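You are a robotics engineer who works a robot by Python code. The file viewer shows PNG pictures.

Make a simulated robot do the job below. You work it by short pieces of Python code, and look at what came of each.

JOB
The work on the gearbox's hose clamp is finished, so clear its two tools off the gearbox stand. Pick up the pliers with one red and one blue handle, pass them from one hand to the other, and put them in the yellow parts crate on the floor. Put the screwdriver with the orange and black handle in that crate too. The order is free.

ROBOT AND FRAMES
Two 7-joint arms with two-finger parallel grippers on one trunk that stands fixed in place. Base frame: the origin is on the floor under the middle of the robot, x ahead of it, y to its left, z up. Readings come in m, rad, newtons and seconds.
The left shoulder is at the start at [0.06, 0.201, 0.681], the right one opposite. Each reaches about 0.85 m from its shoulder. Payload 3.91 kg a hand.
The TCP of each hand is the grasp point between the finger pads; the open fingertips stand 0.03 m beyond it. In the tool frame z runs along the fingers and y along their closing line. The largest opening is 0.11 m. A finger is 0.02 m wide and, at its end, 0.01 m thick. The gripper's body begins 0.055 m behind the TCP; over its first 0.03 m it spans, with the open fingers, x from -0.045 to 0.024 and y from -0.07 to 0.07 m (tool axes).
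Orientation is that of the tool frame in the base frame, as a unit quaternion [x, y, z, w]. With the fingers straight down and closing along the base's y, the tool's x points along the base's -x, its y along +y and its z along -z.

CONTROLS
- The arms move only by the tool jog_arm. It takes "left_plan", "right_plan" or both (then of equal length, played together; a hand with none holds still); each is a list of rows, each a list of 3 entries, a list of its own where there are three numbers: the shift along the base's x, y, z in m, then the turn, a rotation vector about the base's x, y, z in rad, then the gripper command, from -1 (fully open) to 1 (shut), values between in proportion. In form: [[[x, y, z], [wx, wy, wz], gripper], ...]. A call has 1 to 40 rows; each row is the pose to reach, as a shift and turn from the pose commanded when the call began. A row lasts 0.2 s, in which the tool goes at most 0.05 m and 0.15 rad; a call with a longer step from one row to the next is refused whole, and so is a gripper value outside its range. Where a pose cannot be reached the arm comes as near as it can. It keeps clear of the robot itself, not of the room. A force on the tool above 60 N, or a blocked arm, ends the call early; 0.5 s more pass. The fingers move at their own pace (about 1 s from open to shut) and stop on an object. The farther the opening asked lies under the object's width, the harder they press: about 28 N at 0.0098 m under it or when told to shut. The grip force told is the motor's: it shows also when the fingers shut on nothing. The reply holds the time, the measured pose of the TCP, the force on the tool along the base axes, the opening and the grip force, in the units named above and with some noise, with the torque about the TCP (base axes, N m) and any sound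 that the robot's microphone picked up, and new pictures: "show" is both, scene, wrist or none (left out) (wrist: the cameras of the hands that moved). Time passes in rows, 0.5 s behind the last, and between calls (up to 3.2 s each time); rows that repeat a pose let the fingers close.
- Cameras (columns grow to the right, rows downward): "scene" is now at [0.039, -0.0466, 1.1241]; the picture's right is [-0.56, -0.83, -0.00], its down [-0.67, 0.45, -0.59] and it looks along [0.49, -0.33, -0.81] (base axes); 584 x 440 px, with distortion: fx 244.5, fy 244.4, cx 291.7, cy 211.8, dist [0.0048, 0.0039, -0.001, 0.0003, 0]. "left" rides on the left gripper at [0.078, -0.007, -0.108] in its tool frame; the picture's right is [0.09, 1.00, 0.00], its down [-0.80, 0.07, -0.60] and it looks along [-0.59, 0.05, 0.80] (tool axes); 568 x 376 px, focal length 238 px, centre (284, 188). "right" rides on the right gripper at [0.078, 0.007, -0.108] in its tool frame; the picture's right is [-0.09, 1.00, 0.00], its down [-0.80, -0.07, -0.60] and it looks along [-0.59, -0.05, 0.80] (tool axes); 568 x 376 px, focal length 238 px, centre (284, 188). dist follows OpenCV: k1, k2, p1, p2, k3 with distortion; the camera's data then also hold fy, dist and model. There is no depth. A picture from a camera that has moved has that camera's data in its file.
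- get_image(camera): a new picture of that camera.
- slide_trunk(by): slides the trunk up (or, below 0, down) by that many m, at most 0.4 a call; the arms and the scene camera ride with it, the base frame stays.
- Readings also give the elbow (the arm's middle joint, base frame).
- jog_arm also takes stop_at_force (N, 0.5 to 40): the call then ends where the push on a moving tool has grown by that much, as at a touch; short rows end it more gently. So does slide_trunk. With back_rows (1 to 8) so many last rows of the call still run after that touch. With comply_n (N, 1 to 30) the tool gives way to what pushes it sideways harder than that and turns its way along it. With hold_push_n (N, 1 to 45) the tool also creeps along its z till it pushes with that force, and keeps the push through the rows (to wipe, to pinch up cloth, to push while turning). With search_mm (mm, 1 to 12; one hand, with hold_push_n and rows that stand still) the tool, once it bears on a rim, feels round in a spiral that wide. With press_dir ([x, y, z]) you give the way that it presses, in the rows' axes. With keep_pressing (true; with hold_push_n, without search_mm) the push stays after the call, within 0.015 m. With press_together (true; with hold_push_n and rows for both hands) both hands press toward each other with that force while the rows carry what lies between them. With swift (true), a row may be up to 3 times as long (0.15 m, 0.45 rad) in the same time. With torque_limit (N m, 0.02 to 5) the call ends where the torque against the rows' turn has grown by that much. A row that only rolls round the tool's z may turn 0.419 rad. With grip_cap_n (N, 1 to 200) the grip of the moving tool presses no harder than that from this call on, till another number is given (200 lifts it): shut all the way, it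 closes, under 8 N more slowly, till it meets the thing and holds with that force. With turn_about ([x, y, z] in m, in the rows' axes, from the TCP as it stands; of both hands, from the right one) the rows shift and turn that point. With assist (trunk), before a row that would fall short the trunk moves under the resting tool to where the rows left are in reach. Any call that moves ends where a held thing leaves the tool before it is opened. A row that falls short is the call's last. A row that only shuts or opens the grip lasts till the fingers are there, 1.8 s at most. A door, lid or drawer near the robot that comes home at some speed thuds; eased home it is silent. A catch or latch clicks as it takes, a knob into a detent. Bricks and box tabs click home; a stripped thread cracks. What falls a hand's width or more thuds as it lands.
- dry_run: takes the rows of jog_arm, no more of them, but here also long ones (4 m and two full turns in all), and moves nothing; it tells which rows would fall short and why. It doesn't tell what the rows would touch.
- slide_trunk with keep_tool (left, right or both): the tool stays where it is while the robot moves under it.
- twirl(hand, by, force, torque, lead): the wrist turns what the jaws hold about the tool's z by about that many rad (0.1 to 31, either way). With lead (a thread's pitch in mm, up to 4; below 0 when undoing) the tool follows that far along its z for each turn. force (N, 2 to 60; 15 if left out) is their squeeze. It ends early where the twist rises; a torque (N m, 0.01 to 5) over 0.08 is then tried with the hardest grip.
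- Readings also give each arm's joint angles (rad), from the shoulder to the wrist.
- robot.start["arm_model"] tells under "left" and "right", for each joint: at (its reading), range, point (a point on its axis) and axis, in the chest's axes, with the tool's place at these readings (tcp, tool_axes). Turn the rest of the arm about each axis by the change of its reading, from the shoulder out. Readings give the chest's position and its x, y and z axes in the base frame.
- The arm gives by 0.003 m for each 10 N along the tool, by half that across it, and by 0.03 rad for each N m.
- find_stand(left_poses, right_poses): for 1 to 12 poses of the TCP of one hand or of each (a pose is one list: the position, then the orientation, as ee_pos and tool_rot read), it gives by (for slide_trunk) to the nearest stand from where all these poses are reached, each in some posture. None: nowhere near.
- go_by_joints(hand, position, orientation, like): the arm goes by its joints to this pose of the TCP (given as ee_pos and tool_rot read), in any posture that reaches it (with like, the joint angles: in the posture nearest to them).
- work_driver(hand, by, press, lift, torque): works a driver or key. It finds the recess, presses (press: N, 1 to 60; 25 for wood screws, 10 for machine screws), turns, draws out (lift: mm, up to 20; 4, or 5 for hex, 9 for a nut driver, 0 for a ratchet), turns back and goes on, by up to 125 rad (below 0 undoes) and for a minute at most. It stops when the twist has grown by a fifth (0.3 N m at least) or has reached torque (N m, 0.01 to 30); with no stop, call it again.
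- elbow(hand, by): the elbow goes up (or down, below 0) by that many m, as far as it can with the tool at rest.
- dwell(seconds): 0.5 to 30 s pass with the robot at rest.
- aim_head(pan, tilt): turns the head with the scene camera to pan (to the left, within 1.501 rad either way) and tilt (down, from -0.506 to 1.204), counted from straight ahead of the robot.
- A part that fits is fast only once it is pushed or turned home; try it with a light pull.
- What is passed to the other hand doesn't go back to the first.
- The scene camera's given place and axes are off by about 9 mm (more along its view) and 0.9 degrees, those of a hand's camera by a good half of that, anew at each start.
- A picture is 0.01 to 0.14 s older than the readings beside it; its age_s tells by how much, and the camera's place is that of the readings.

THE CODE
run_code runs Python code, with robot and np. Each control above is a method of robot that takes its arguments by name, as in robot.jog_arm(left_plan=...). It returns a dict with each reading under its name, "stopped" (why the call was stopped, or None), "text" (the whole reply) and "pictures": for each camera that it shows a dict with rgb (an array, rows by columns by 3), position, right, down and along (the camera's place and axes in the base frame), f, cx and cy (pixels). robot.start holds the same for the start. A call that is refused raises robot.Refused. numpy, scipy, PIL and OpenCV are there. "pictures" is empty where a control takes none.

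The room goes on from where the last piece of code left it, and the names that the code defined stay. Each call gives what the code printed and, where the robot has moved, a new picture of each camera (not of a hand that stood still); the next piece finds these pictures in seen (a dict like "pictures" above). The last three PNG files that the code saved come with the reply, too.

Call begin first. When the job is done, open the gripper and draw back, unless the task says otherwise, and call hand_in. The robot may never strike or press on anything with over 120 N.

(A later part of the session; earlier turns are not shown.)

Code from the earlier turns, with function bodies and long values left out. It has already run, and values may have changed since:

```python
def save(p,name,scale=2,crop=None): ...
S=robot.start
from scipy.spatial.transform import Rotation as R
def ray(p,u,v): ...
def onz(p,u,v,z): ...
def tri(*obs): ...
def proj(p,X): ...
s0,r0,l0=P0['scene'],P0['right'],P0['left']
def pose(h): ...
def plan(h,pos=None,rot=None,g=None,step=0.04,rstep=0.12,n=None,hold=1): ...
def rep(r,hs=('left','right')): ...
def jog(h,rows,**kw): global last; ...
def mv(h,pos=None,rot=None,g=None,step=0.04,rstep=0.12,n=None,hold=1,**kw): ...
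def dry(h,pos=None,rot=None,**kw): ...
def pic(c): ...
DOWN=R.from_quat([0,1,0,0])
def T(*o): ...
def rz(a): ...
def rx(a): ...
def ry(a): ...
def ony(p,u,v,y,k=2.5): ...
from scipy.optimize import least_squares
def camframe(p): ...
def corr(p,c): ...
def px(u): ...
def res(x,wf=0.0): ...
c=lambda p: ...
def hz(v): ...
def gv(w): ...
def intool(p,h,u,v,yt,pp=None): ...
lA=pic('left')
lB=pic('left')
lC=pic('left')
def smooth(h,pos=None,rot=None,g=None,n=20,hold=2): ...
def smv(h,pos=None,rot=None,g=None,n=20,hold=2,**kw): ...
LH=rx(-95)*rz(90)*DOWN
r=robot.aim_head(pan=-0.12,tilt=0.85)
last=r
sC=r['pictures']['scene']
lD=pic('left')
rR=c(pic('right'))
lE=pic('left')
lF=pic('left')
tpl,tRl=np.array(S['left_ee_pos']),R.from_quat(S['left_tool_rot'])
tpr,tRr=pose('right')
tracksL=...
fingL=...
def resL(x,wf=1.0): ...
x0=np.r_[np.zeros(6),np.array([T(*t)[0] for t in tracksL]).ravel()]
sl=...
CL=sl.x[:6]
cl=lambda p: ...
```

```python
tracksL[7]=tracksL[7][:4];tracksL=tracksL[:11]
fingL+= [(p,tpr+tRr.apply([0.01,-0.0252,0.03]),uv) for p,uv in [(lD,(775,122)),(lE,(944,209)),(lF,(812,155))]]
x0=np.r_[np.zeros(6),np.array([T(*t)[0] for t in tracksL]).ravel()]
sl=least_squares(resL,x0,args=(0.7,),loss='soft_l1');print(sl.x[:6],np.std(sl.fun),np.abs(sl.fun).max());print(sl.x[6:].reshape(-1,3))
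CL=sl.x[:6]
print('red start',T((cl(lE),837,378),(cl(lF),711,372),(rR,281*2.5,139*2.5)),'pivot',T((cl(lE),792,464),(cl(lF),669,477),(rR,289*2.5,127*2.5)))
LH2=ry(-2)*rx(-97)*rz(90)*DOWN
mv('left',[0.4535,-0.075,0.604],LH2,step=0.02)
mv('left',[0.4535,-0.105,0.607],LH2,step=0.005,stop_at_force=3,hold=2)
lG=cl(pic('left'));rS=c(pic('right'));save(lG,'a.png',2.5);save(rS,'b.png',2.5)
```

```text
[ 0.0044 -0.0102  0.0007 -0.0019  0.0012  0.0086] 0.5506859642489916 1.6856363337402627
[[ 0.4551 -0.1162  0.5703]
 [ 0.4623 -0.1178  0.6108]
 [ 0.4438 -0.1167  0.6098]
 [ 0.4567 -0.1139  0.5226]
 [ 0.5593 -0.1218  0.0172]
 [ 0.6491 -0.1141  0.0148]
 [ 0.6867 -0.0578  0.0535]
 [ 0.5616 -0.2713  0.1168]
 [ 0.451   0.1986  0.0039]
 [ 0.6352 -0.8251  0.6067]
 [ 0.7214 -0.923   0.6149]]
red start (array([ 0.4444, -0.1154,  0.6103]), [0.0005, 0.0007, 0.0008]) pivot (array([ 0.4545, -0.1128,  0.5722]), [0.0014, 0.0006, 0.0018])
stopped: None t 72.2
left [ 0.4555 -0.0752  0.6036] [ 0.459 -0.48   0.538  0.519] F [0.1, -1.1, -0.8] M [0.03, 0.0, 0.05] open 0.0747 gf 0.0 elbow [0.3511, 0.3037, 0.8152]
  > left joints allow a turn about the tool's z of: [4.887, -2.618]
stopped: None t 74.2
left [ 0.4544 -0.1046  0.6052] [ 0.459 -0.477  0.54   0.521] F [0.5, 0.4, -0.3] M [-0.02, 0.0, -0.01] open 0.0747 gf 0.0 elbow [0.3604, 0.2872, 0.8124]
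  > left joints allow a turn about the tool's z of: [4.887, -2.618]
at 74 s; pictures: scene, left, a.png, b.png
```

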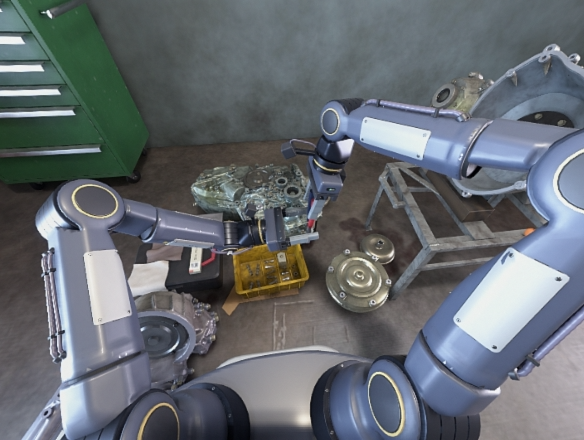

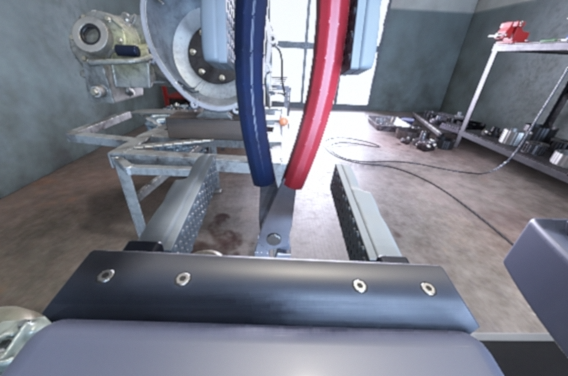

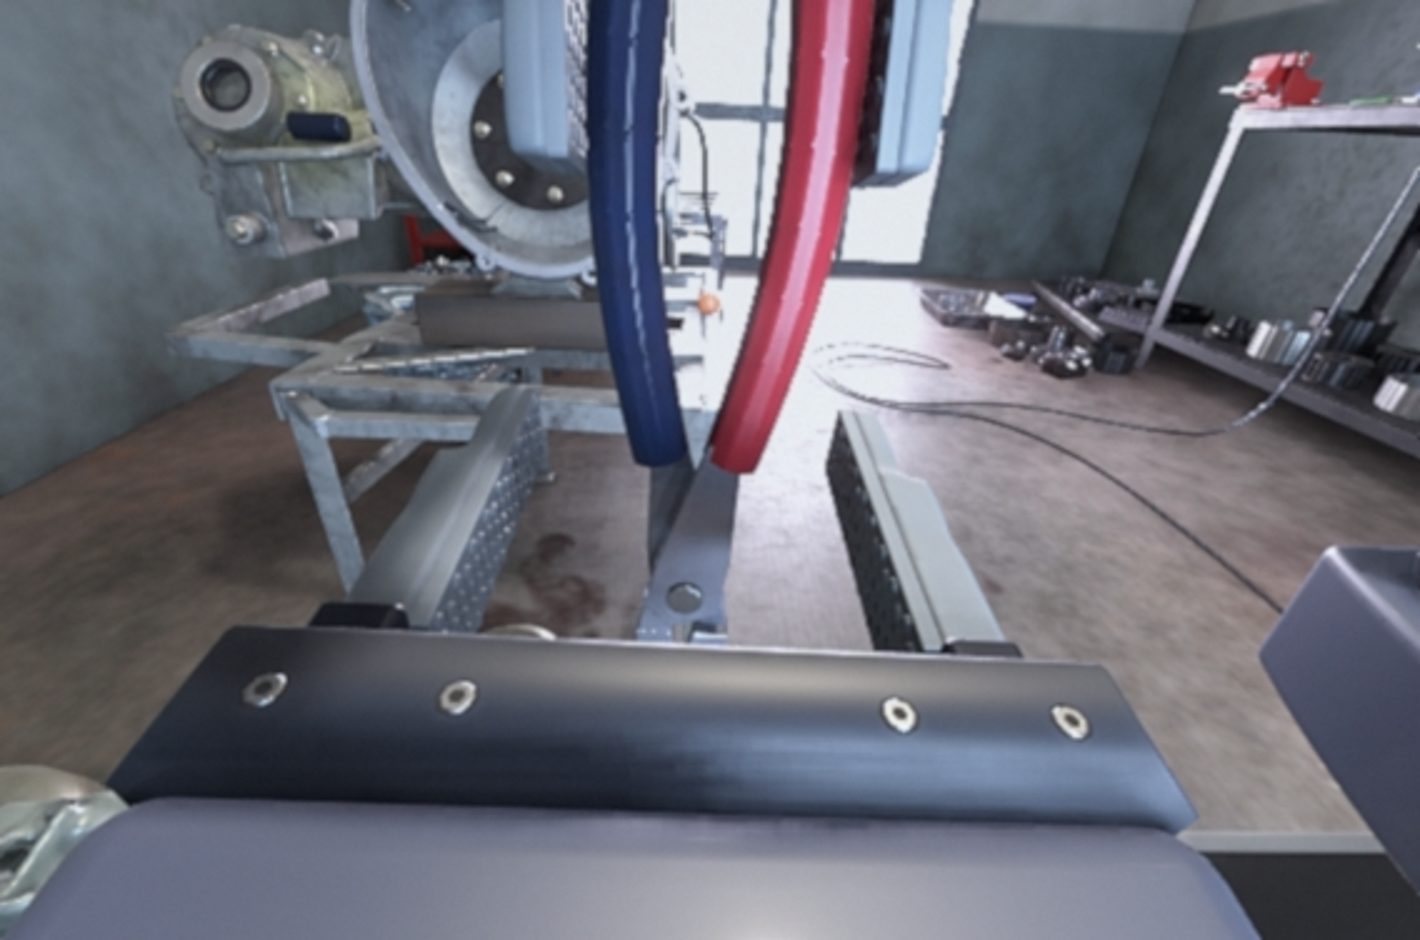

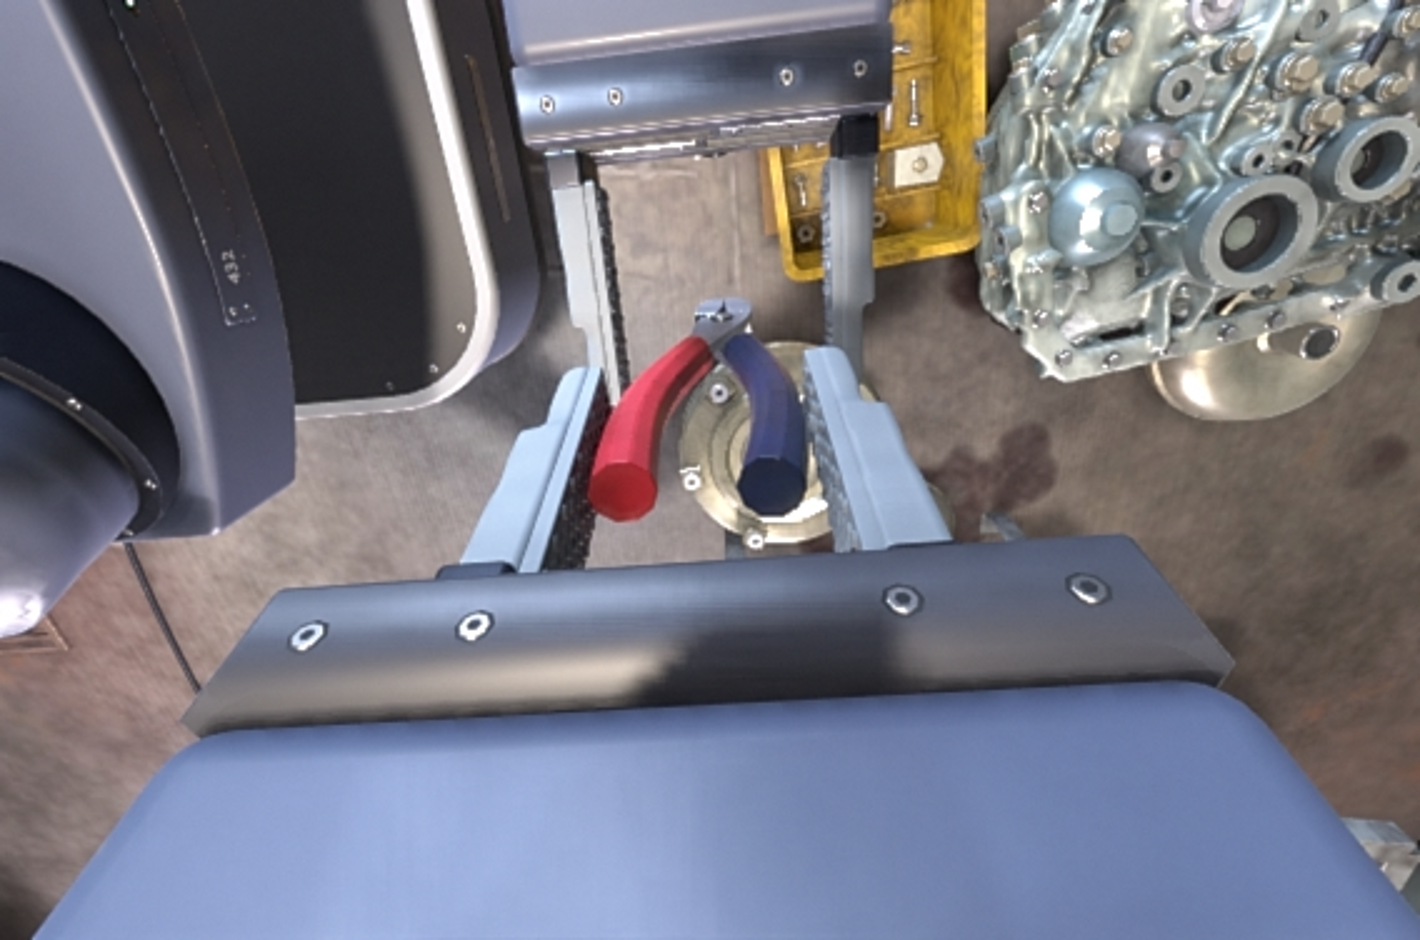

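```python
d=[-0.0013,0,0.001]
jog('left',[[d,[0,0,0],gv(0.075)]]*2+[[d,[0,0,0],gv(w)] for w in (0.062,0.05,0.043,0.038,0.034,0.03,0.025,0.02,0.01)])
r=jog('left',[[[0,0,0],[0,0,0],1.0]]*4);rep(r,('right',))
lH=cl(pic('left'));rT=c(pic('right'));save(lH,'a.png',2);save(rT,'b.png',2)
```

```text
stopped: None t 77.2
left [ 0.4533 -0.1049  0.6079] [ 0.458 -0.477  0.538  0.523] F [-2.7, 0.3, 0.9] M [-0.05, -0.07, -0.03] open 0.0347 gf 27.0 elbow [0.3597, 0.2881, 0.8133]
  > left joints allow a turn about the tool's z of: [4.887, -2.618]
stopped: None t 78.2
left [ 0.4534 -0.1049  0.6079] [ 0.458 -0.477  0.538  0.523] F [-2.4, 1.1, 0.9] M [-0.03, -0.1, 0.01] open 0.0347 gf 26.6 elbow [0.3597, 0.2881, 0.8133]
  > left joints allow a turn about the tool's z of: [4.887, -2.618]
stopped: None t 78.2
right [ 0.4504 -0.1199  0.701 ] [ 0.704  0.703  0.075 -0.072] F [2.4, -0.2, -3.5] M [-0.01, -0.13, -0.02] open 0.0505 gf 27.2 elbow [0.1816, -0.3165, 0.9722]
  > left joints allow a turn about the tool's z of: [4.887, -2.618]
at 78 s; pictures: scene, left, a.png, b.png
```

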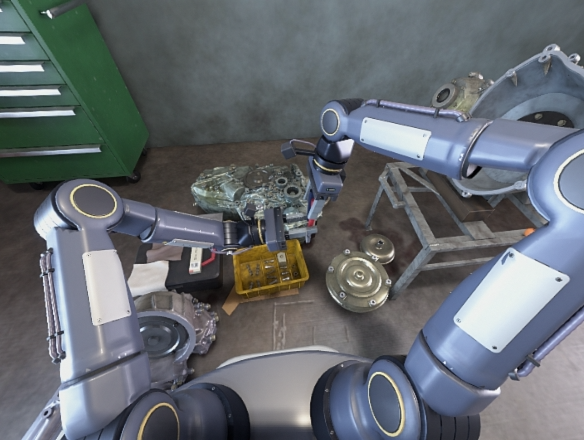

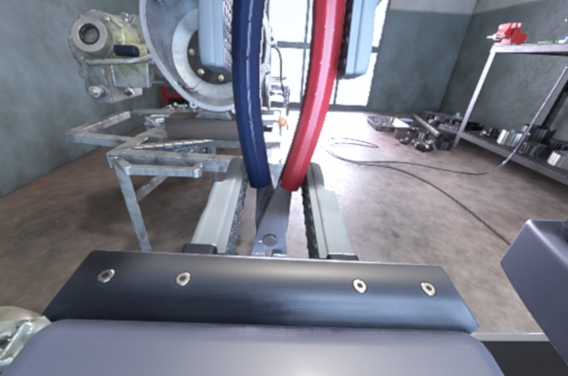

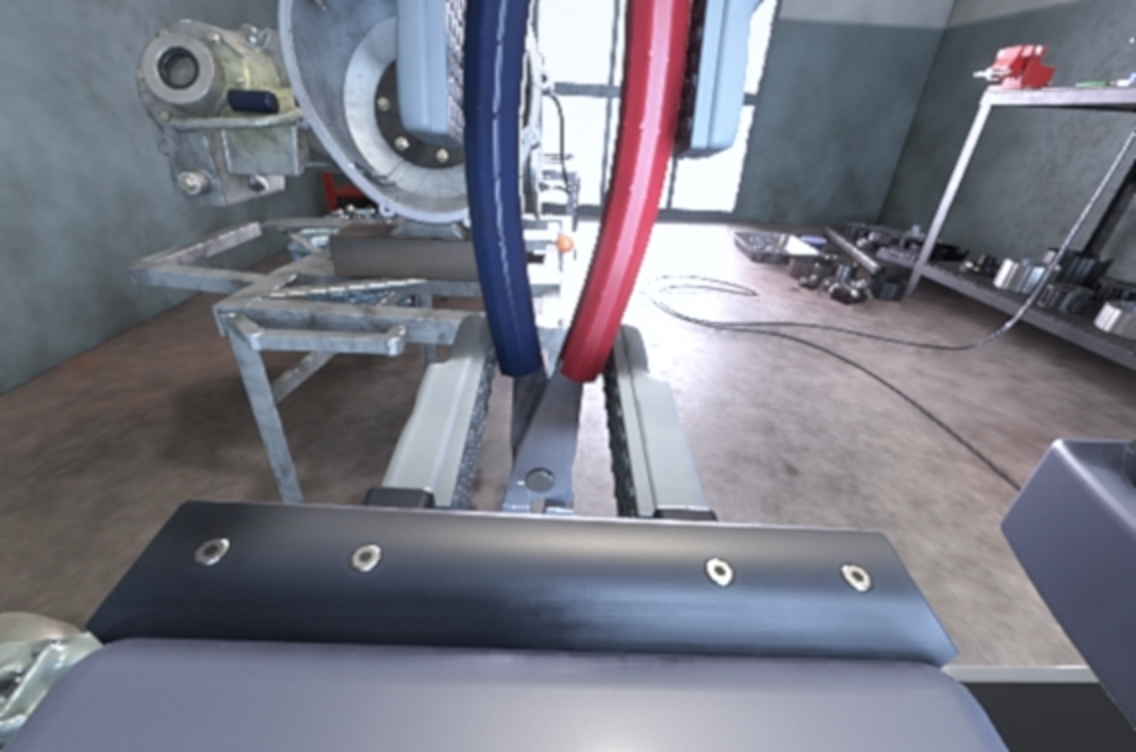

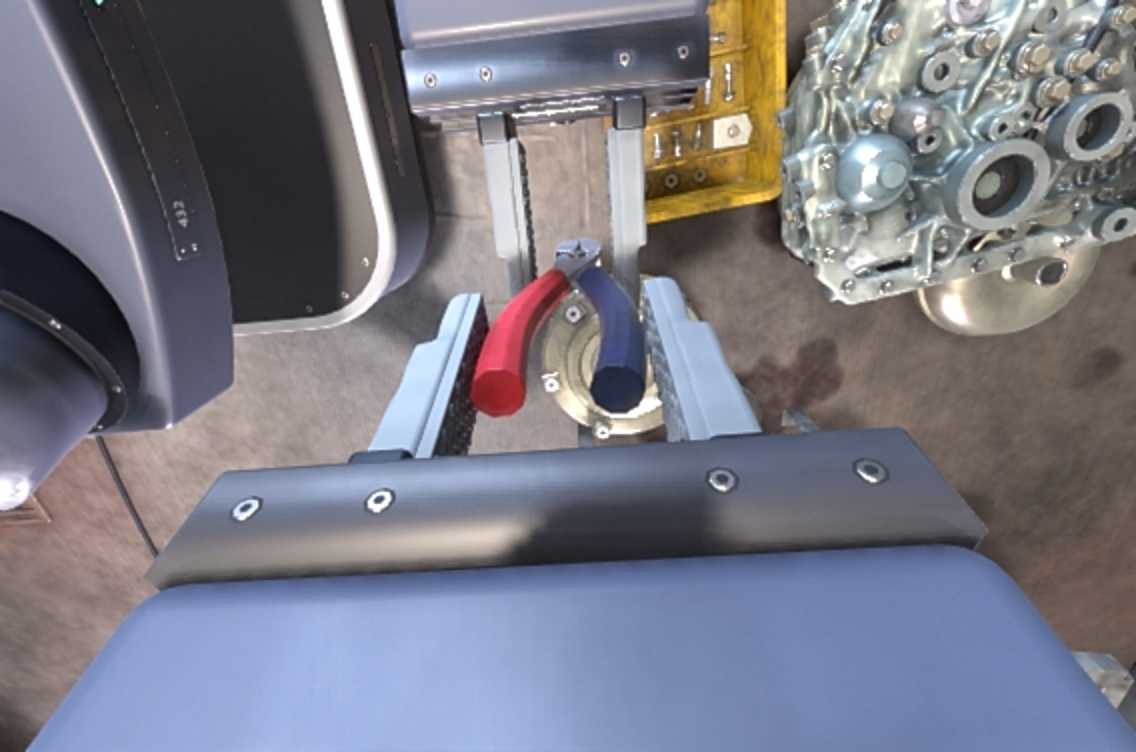

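```python
r=jog('right',[[[0,0,0],[0,0,0],gv(w)] for w in (0.045,0.052,0.06,0.07,0.085,0.085,0.085)]);rep(r,('left',))
lI=cl(pic('left'));save(lI,'a.png',2)
if r['left_opening']>0.025:
    mv('right',[0.45,-0.17,0.76],step=0.02)
    mv('right',[0.38,-0.38,0.78],rz(-90)*DOWN)
    lJ=cl(pic('left'));save(lJ,'b.png',2)
```

```text
stopped: None t 80.8
right [ 0.4502 -0.1197  0.7014] [ 0.704  0.702  0.074 -0.076] F [0.9, -0.1, 0.8] M [-0.01, 0.0, 0.01] open 0.0847 gf 0.0 elbow [0.1848, -0.3124, 0.973]
  > right joints allow a turn about the tool's z of: [1.047, -5.76]
stopped: None t 80.8
left [ 0.4529 -0.1059  0.6068] [ 0.458 -0.476  0.538  0.523] F [-0.8, 0.4, 0.2] M [0.02, 0.01, -0.01] open 0.0347 gf 26.5 elbow [0.3597, 0.2881, 0.8133]
  > right joints allow a turn about the tool's z of: [1.047, -5.76]
stopped: None t 82.2
right [ 0.4485 -0.1715  0.7589] [ 0.704  0.702  0.074 -0.076] F [0.7, 0.0, 0.4] M [-0.03, 0.03, -0.04] open 0.0847 gf 0.1 elbow [0.1537, -0.324, 0.9798]
  > right joints allow a turn about the tool's z of: [1.222, -5.585]
stopped: None t 84.1
right [ 0.3813 -0.3811  0.7804] [0.707 0.707 0.001 0.002] F [0.5, 0.0, -0.1] M [-0.01, -0.02, 0.05] open 0.0847 gf 0.1 elbow [0.0733, -0.3216, 0.994]
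  > right joints allow a turn about the tool's z of: [1.571, -4.363]
at 84 s; pictures: scene, right, a.png, b.png
```

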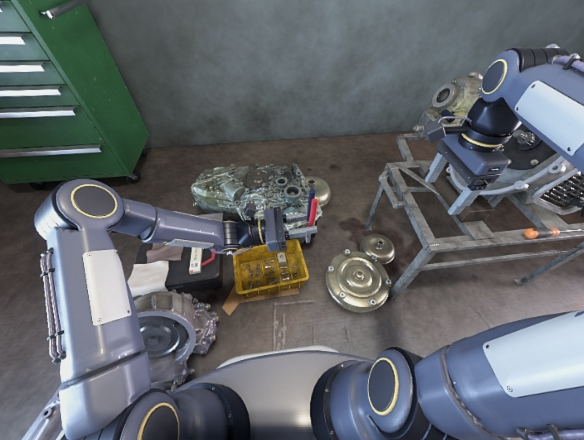

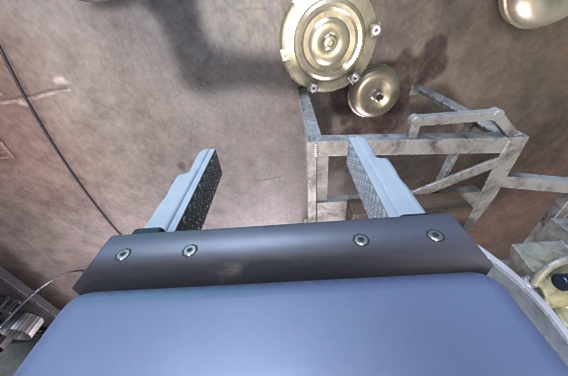

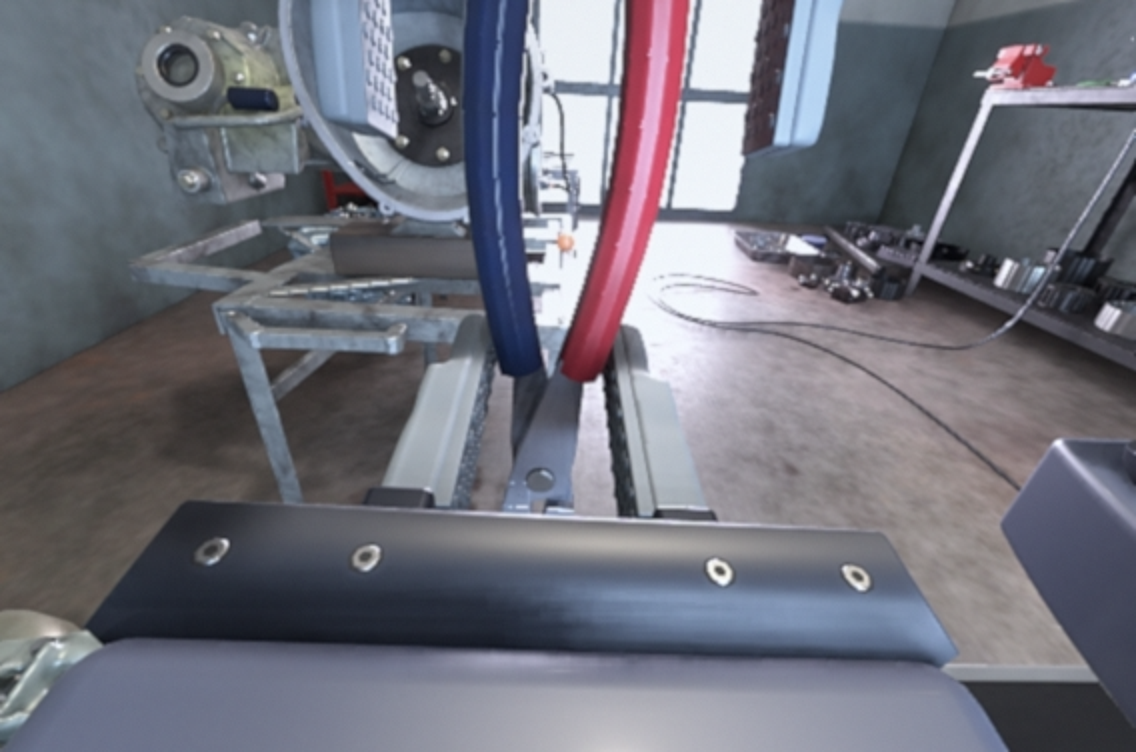

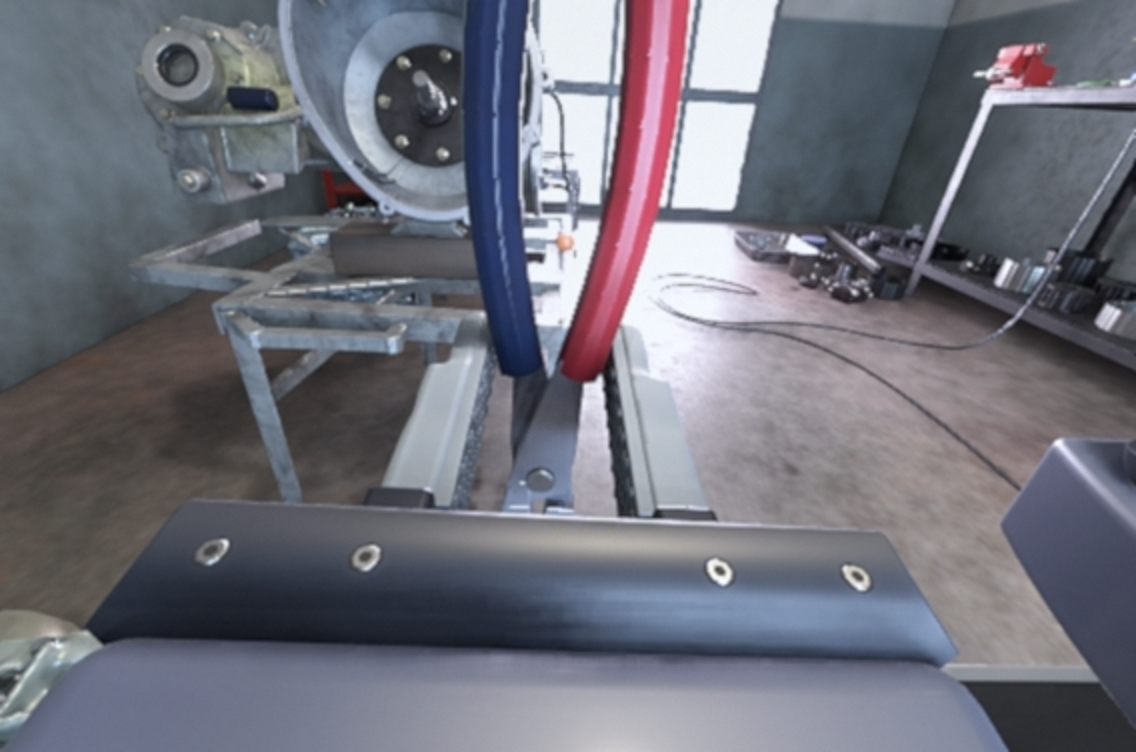

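```python
A,B,C=cl(lA),cl(lB),cl(lC)
nr=T((A,549,140),(B,265,147),(C,405,283));nl=T((A,1028,134),(B,875,137),(C,972,268));print(nr,nl)
print('far out',onz(A,972/2.5,420/2.5,0.108),onz(A,577/2.5,423/2.5,0.108))
print('near in edge',onz(C,690/2.5,273/2.5,0.108),'far in edge',onz(B,650/2.5,477/2.5,0.108),onz(A,770/2.5,415/2.5,0.108))
print('div3',T((A,806,360),(B,670,403),(C,748,548)),'div2',T((A,721,362),(B,572,405),(C,645,553)))
print([onz(C,u/2.5,v/2.5,0.035) for u,v in [(543,296),(630,294),(747,291),(570,555)]])
r=robot.slide_trunk(by=-0.12,stop_at_force=10);last=r;rep(r);print(r['trunk travel left (down, up)'])
LP=rz(6)*ry(-4)*rx(-11)*rz(90)*DOWN
smv('left',[0.55,0.0,0.36],rz(3)*rx(-55)*rz(90)*DOWN,n=16)
smv('left',[0.595,0.0,0.25],LP,n=16)
lK=cl(pic('left'));save(lK,'a.png',2.5)
dry('left',[0.595,0.0,0.06],LP)
```

```text
(array([ 0.5366, -0.1535,  0.105 ]), [0.0005, 0.001, 0.0007]) (array([0.5084, 0.1376, 0.1126]), [0.0015, 0.001, 0.0012])
far out [0.711  0.1744 0.108 ] [ 0.7384 -0.146   0.108 ]
near in edge [ 0.5206 -0.0075  0.108 ] far in edge [0.7218 0.0364 0.108 ] [0.7189 0.0094 0.108 ]
div3 (array([0.7026, 0.0459, 0.0389]), [0.0013, 0.0007, 0.0007]) div2 (array([ 0.7126, -0.0285,  0.0343]), [0.0014, 0.0008, 0.001])
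[array([ 0.5387, -0.0996,  0.035 ]), array([ 0.5336, -0.0446,  0.035 ]), array([0.5263, 0.0301, 0.035 ]), array([ 0.7174, -0.0814,  0.035 ])]
stopped: None t 92.1
left [ 0.4539 -0.1057  0.4876] [ 0.459 -0.477  0.537  0.523] F [-0.2, -0.7, -0.1] M [0.06, -0.01, 0.02] open 0.0346 gf 26.4 elbow [0.3584, 0.2885, 0.6942]
right [ 0.3815 -0.3793  0.6623] [0.707 0.707 0.001 0.002] F [1.1, 0.0, 0.8] M [-0.01, 0.01, -0.03] open 0.0847 gf 0.1 elbow [0.0706, -0.3216, 0.8761]
[-0.005, 0.585]
stopped: None t 95.9
left [0.5487 0.0027 0.3593] [ 0.643 -0.613  0.333  0.316] F [-0.8, 0.2, 0.0] M [0.1, 0.01, 0.0] open 0.0311 gf 28.0 elbow [0.3542, 0.2421, 0.7222]
  > left joints allow a turn about the tool's z of: [5.061, -2.269]
stopped: None t 99.6
left [ 0.5956 -0.0015  0.2498] [ 0.736 -0.669  0.096  0.038] F [0.9, -0.4, 0.1] M [0.09, 0.04, -0.04] open 0.031 gf 27.4 elbow [0.3482, 0.0593, 0.6667]
  > left joints allow a turn about the tool's z of: [5.411, -1.571]
every row is in reach
at 100 s; pictures: scene, right, left, a.png
```

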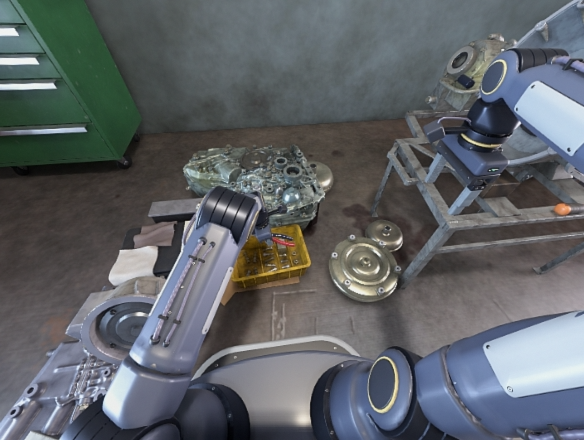

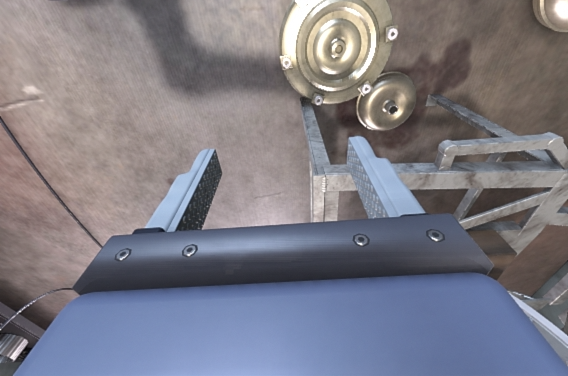

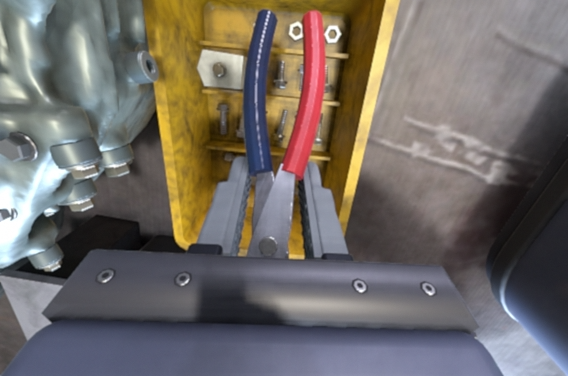

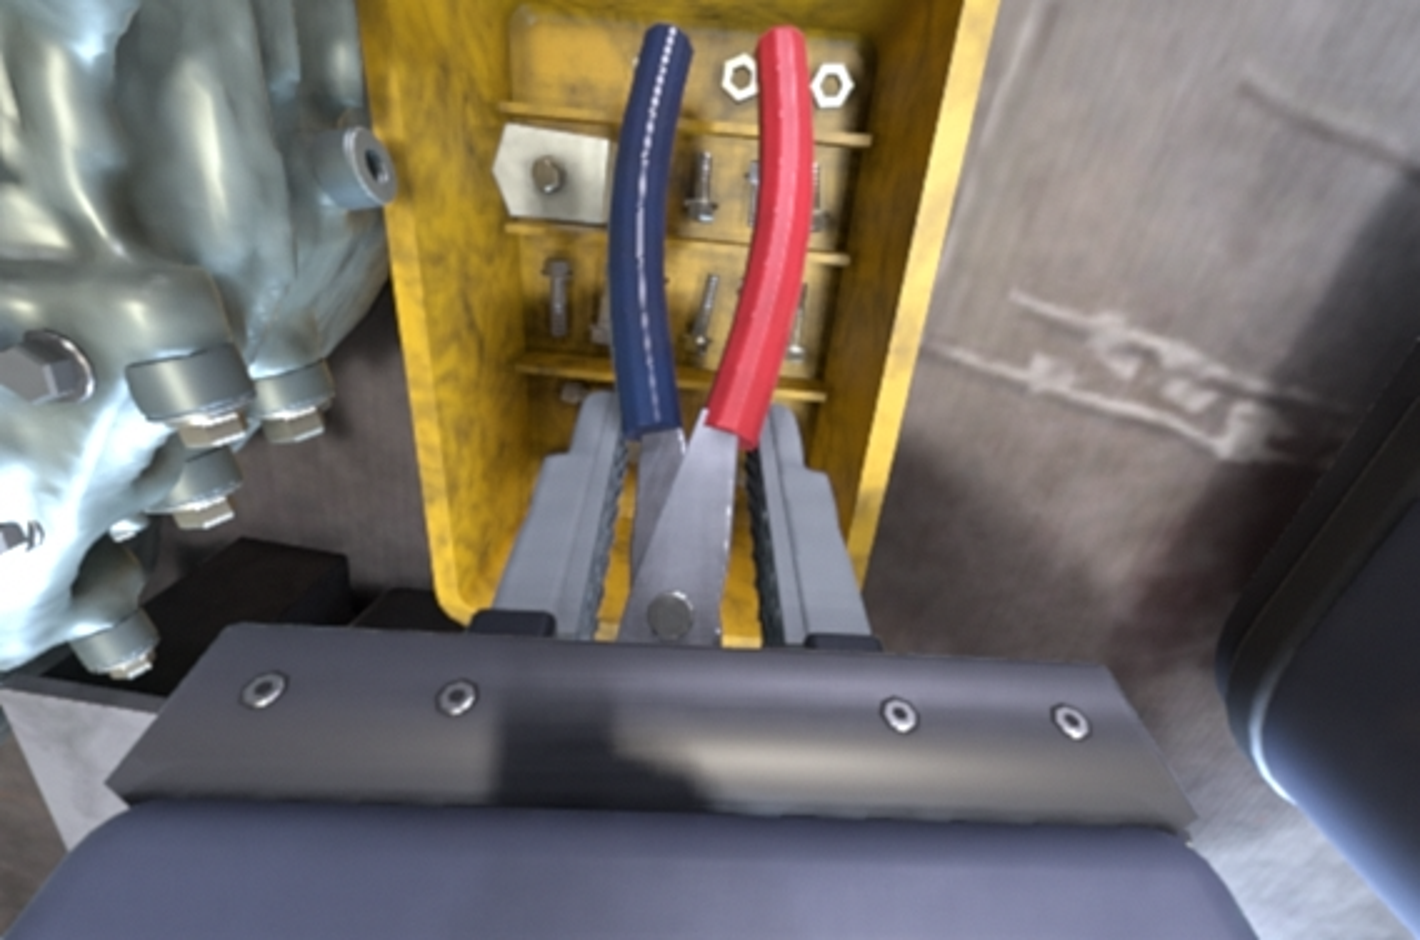

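```python
def atdepth(p,u,v,dep):
    o,d=ray(p,u/2.5,v/2.5);return o+d*dep/(d@p['along'])
tp_,tR_=pose('left')
def fitpl(p,obs):
    # pliers frame: x toward head, y toward red, z toward camera side
    model=np.array([[-0.109,0.0155,0.006],[-0.109,-0.0155,0.006],[0,0.0093,0.006],[0,-0.0093,0.006],[0.040,0,0.007]])
    def f(x):
        X=tp_+tR_.apply(x[:3]+R.from_rotvec(x[3:]).apply(model*[-1,1,-1]))
        return np.concatenate([proj(p,Xi)-np.array(o)/2.5 for Xi,o in zip(X,obs)])
    s=least_squares(f,[0,0,0.015,0,-0.4,0]);x=s.x
    W=lambda m:tp_+tR_.apply(x[:3]+R.from_rotvec(x[3:]).apply(np.array(m)*[-1,1,-1]))
    print(x[:3],np.degrees(x[3:]),s.fun)
    print('handle end',W([-0.109,0,0]),'neck',W([0,0,0]),'tip',W([0.088,0,0]),'tip in tool',tR_.inv().apply(W([0.088,0,0])-tp_))
fitpl(lK,[(781,32),(668,29),(733,437),(652,432),(670,615)])
save(pic('scene'),'a.png',7,(215,195,335,305))
```

```text
[ 0.0067 -0.0007  0.0156] [ -6.8366 -47.205   -1.0944] [ 1.3627  0.0233 -0.7243  0.2575 -0.964  -0.0561 -1.0976 -0.1319  1.4013
 -0.0517]
handle end [ 0.6087 -0.0984  0.1717] neck [ 0.5983 -0.0109  0.2358] tip [0.5898 0.0597 0.2877] tip in tool [-0.0531 -0.0033 -0.0489]
at 100 s; pictures: a.png
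```

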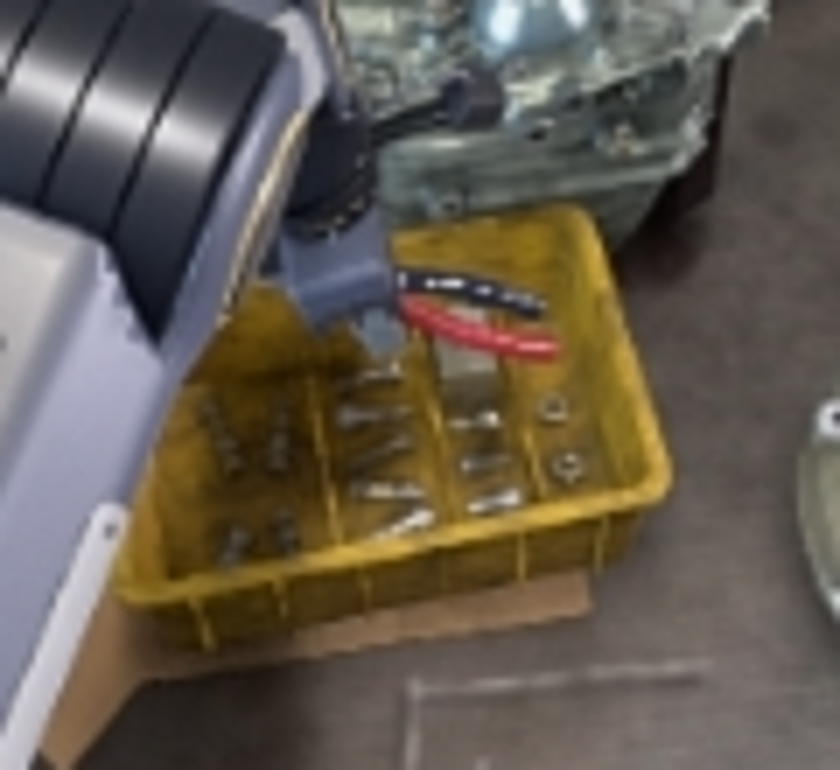

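```python
LP=rz(5.5)*rx(-6)*rz(90)*DOWN
smv('left',[0.577,-0.018,0.15],LP,n=12)
lL=cl(pic('left'));save(lL,'a.png',2)
mv('left',[0.577,-0.016,0.10],LP,step=0.004,stop_at_force=4,hold=2)
lM=cl(pic('left'));save(lM,'b.png',2)
save(pic('scene'),'c.png',7,(215,195,335,305))
```

```text
stopped: None t 102.5
left [ 0.5766 -0.0176  0.1504] [ 0.74  -0.67   0.039  0.036] F [-0.3, -1.3, 0.0] M [0.11, -0.02, -0.04] open 0.0307 gf 27.3 elbow [0.3563, 0.0359, 0.5774]
  > left joints allow a turn about the tool's z of: [5.411, -1.396]
stopped: stopped in row 10 (left hand): the force on the tool changed by as much as was asked; the commanded pose now lies on the row's line, as far along as the tool got t 105.1
left [ 0.5769 -0.0171  0.1188] [ 0.74  -0.671  0.04   0.035] F [0.1, 0.8, -0.3] M [0.04, 0.01, 0.0] open 0.0205 gf 28.1 elbow [0.3553, 0.0426, 0.5444]
  > left joints allow a turn about the tool's z of: [5.236, -1.396]
  > stopped in row 10 (left hand): the force on the tool changed by as much as was asked; the commanded pose now lies on the row's line, as far along as the tool got
at 105 s; pictures: scene, left, a.png, b.png, c.png
```

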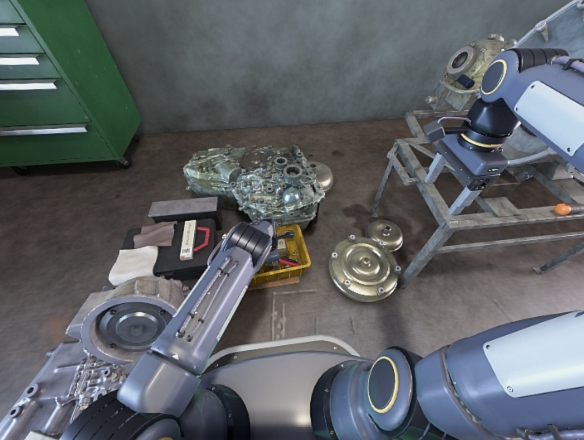

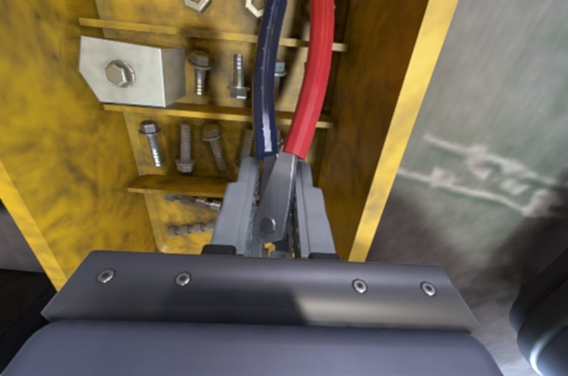

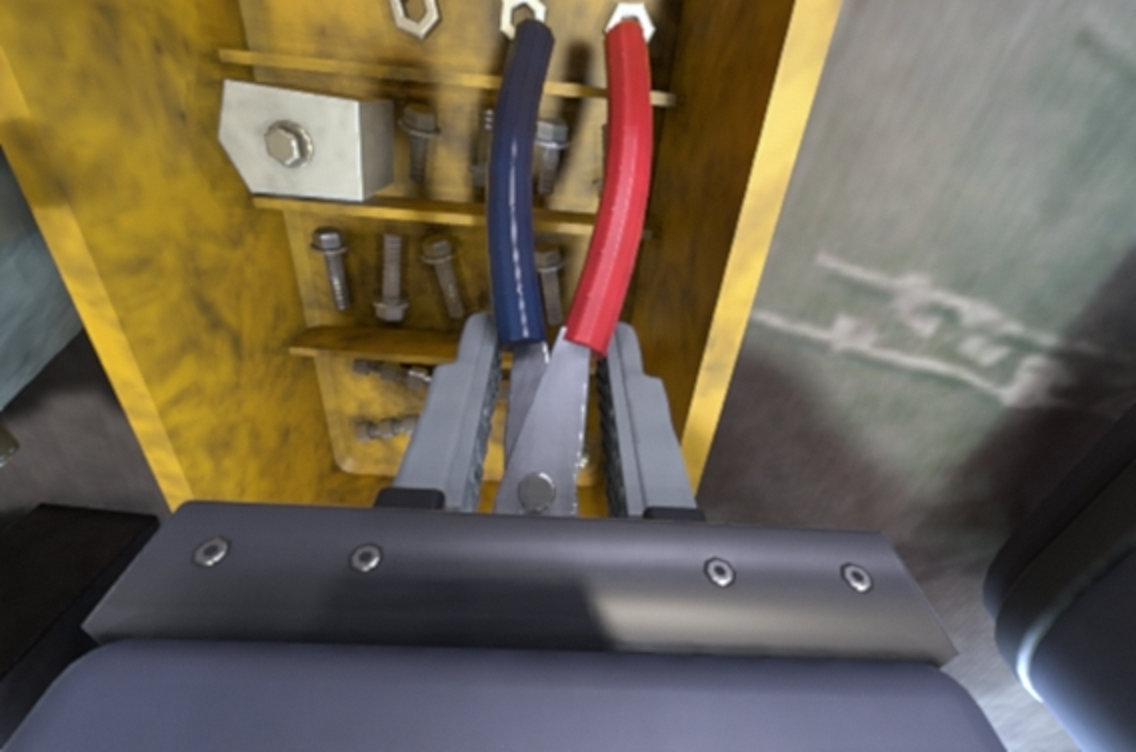

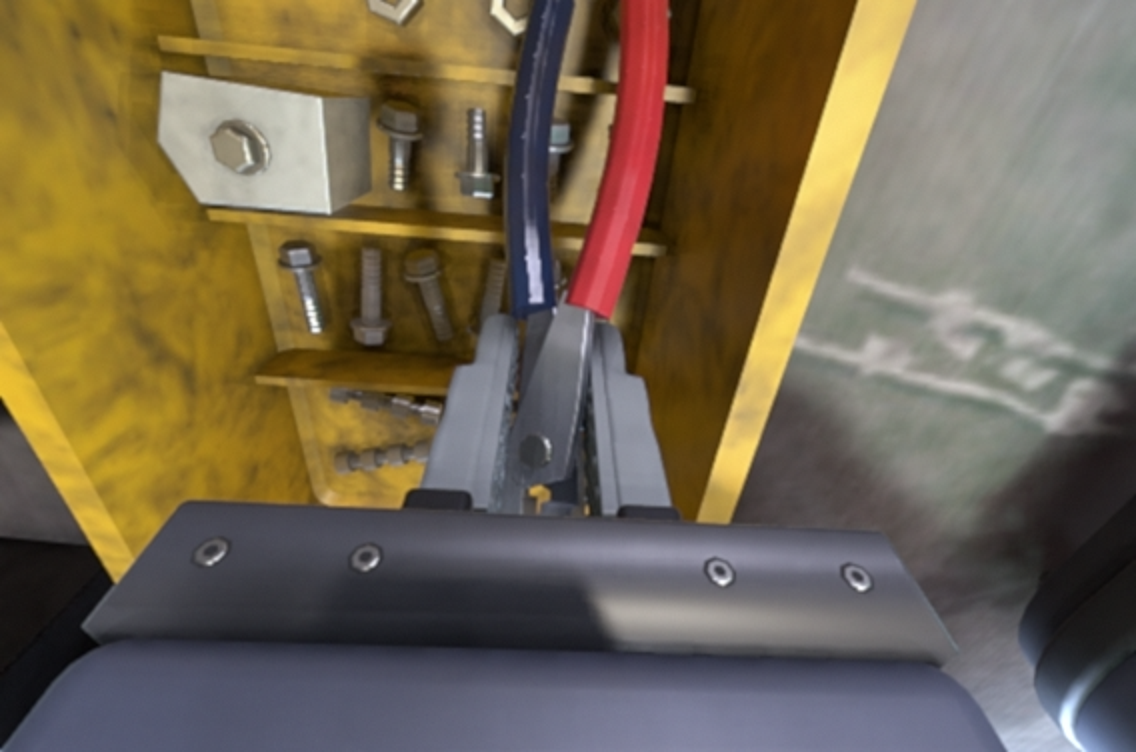

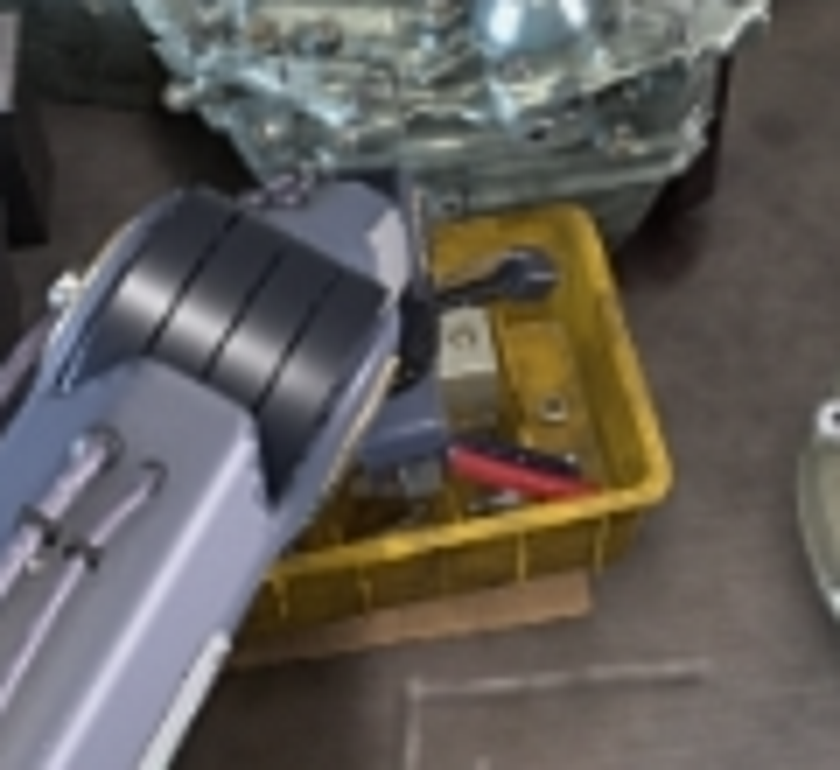

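```python
mv('left',[0.577,-0.004,0.093],LP,step=0.004,stop_at_force=5,hold=2)
lN=cl(pic('left'));save(lN,'a.png',2)
if last['stopped'] is None and last['left_opening']>0.005:
    mv('left',[0.577,0.003,0.070],LP,step=0.003,stop_at_force=5,hold=2)
    lO=cl(pic('left'));save(lO,'b.png',2)
save(pic('scene'),'c.png',7,(215,195,335,305))
```

```text
stopped: stopped in row 4 (left hand): the force on the tool changed by as much as was asked; the commanded pose now lies on the row's line, as far along as the tool got t 106.3
left [ 0.5764 -0.0129  0.1108] [ 0.74  -0.67   0.039  0.034] F [0.3, 1.6, 0.6] M [0.2, 0.04, -0.01] open 0.0086 gf 27.8 elbow [0.3581, 0.0425, 0.5436]
  > left joints allow a turn about the tool's z of: [5.236, -1.396]
  > stopped in row 4 (left hand): the force on the tool changed by as much as was asked; the commanded pose now lies on the row's line, as far along as the tool got
at 106 s; pictures: scene, left, a.png, c.png
```

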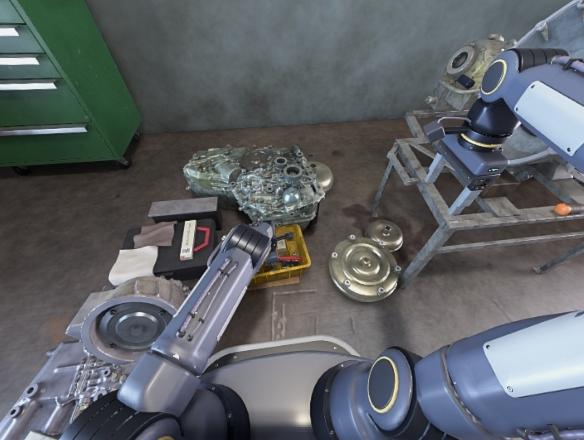

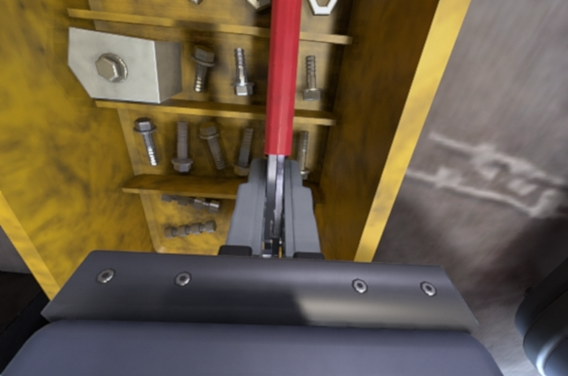

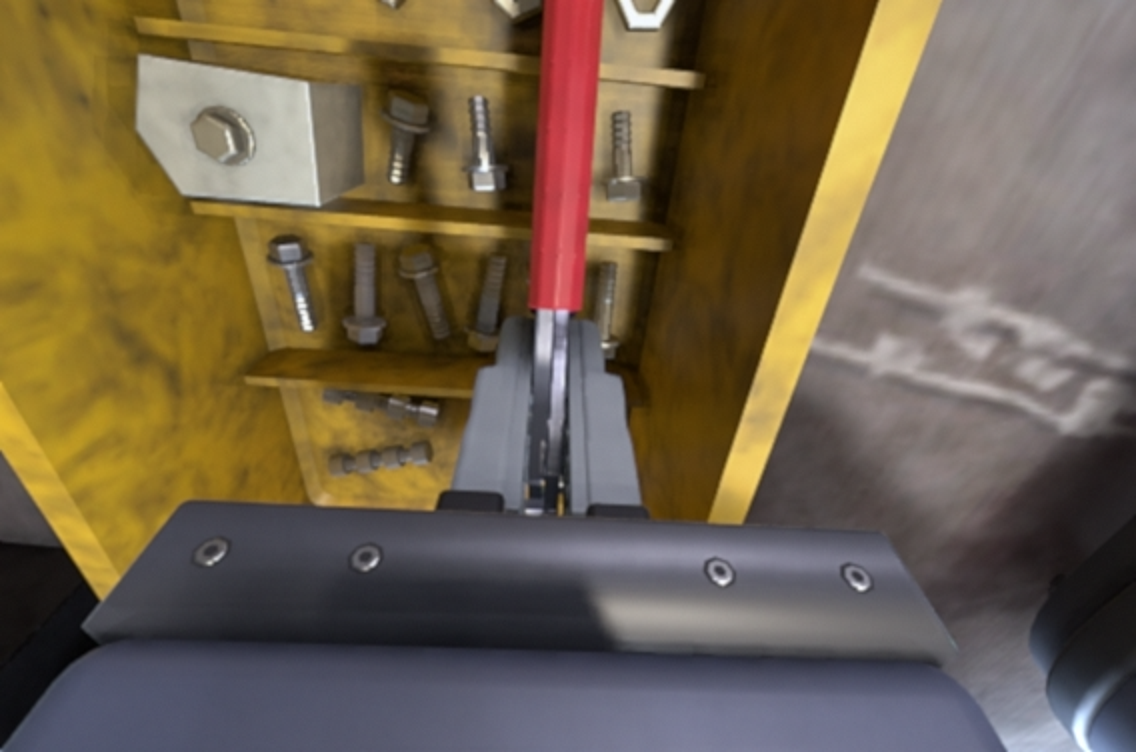

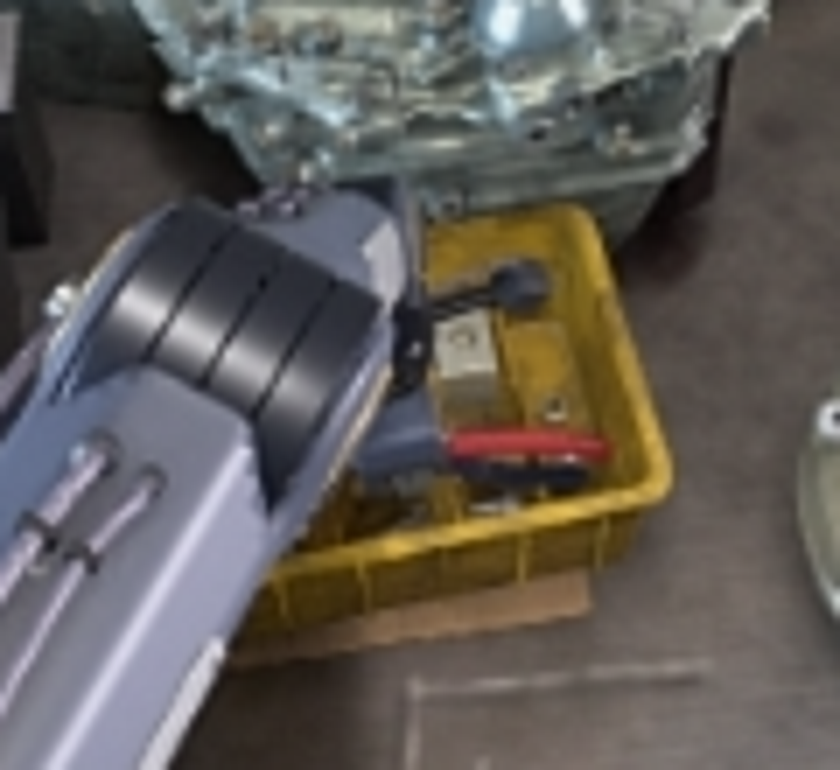

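```python
LP2=rz(5.5)*ry(-7)*rx(-6)*rz(90)*DOWN
mv('left',[0.584,0.003,0.110],LP2,step=0.004,rstep=0.03,stop_at_force=6,hold=2)
mv('left',[0.584,0.005,0.080],LP2,step=0.003,stop_at_force=6,hold=2)
lO=cl(pic('left'));save(lO,'b.png',2)
save(pic('scene'),'c.png',7,(215,195,335,305))
```

```text
stopped: None t 107.9
left [0.583  0.0024 0.1125] [ 0.733 -0.675  0.084 -0.005] F [-0.6, -2.4, 0.8] M [-0.29, 0.0, -0.08] open 0.0086 gf 27.8 elbow [0.362, 0.0444, 0.5555]
  > left joints allow a turn about the tool's z of: [5.411, -1.571]
stopped: None t 110.7
left [0.586  0.006  0.0795] [ 0.737 -0.672  0.079 -0.009] F [0.8, 1.6, 1.1] M [-0.27, -0.05, 0.0] open 0.0086 gf 27.8 elbow [0.3591, 0.0505, 0.5199]
  > left joints allow a turn about the tool's z of: [5.411, -1.396]
at 111 s; pictures: scene, left, b.png, c.png
```

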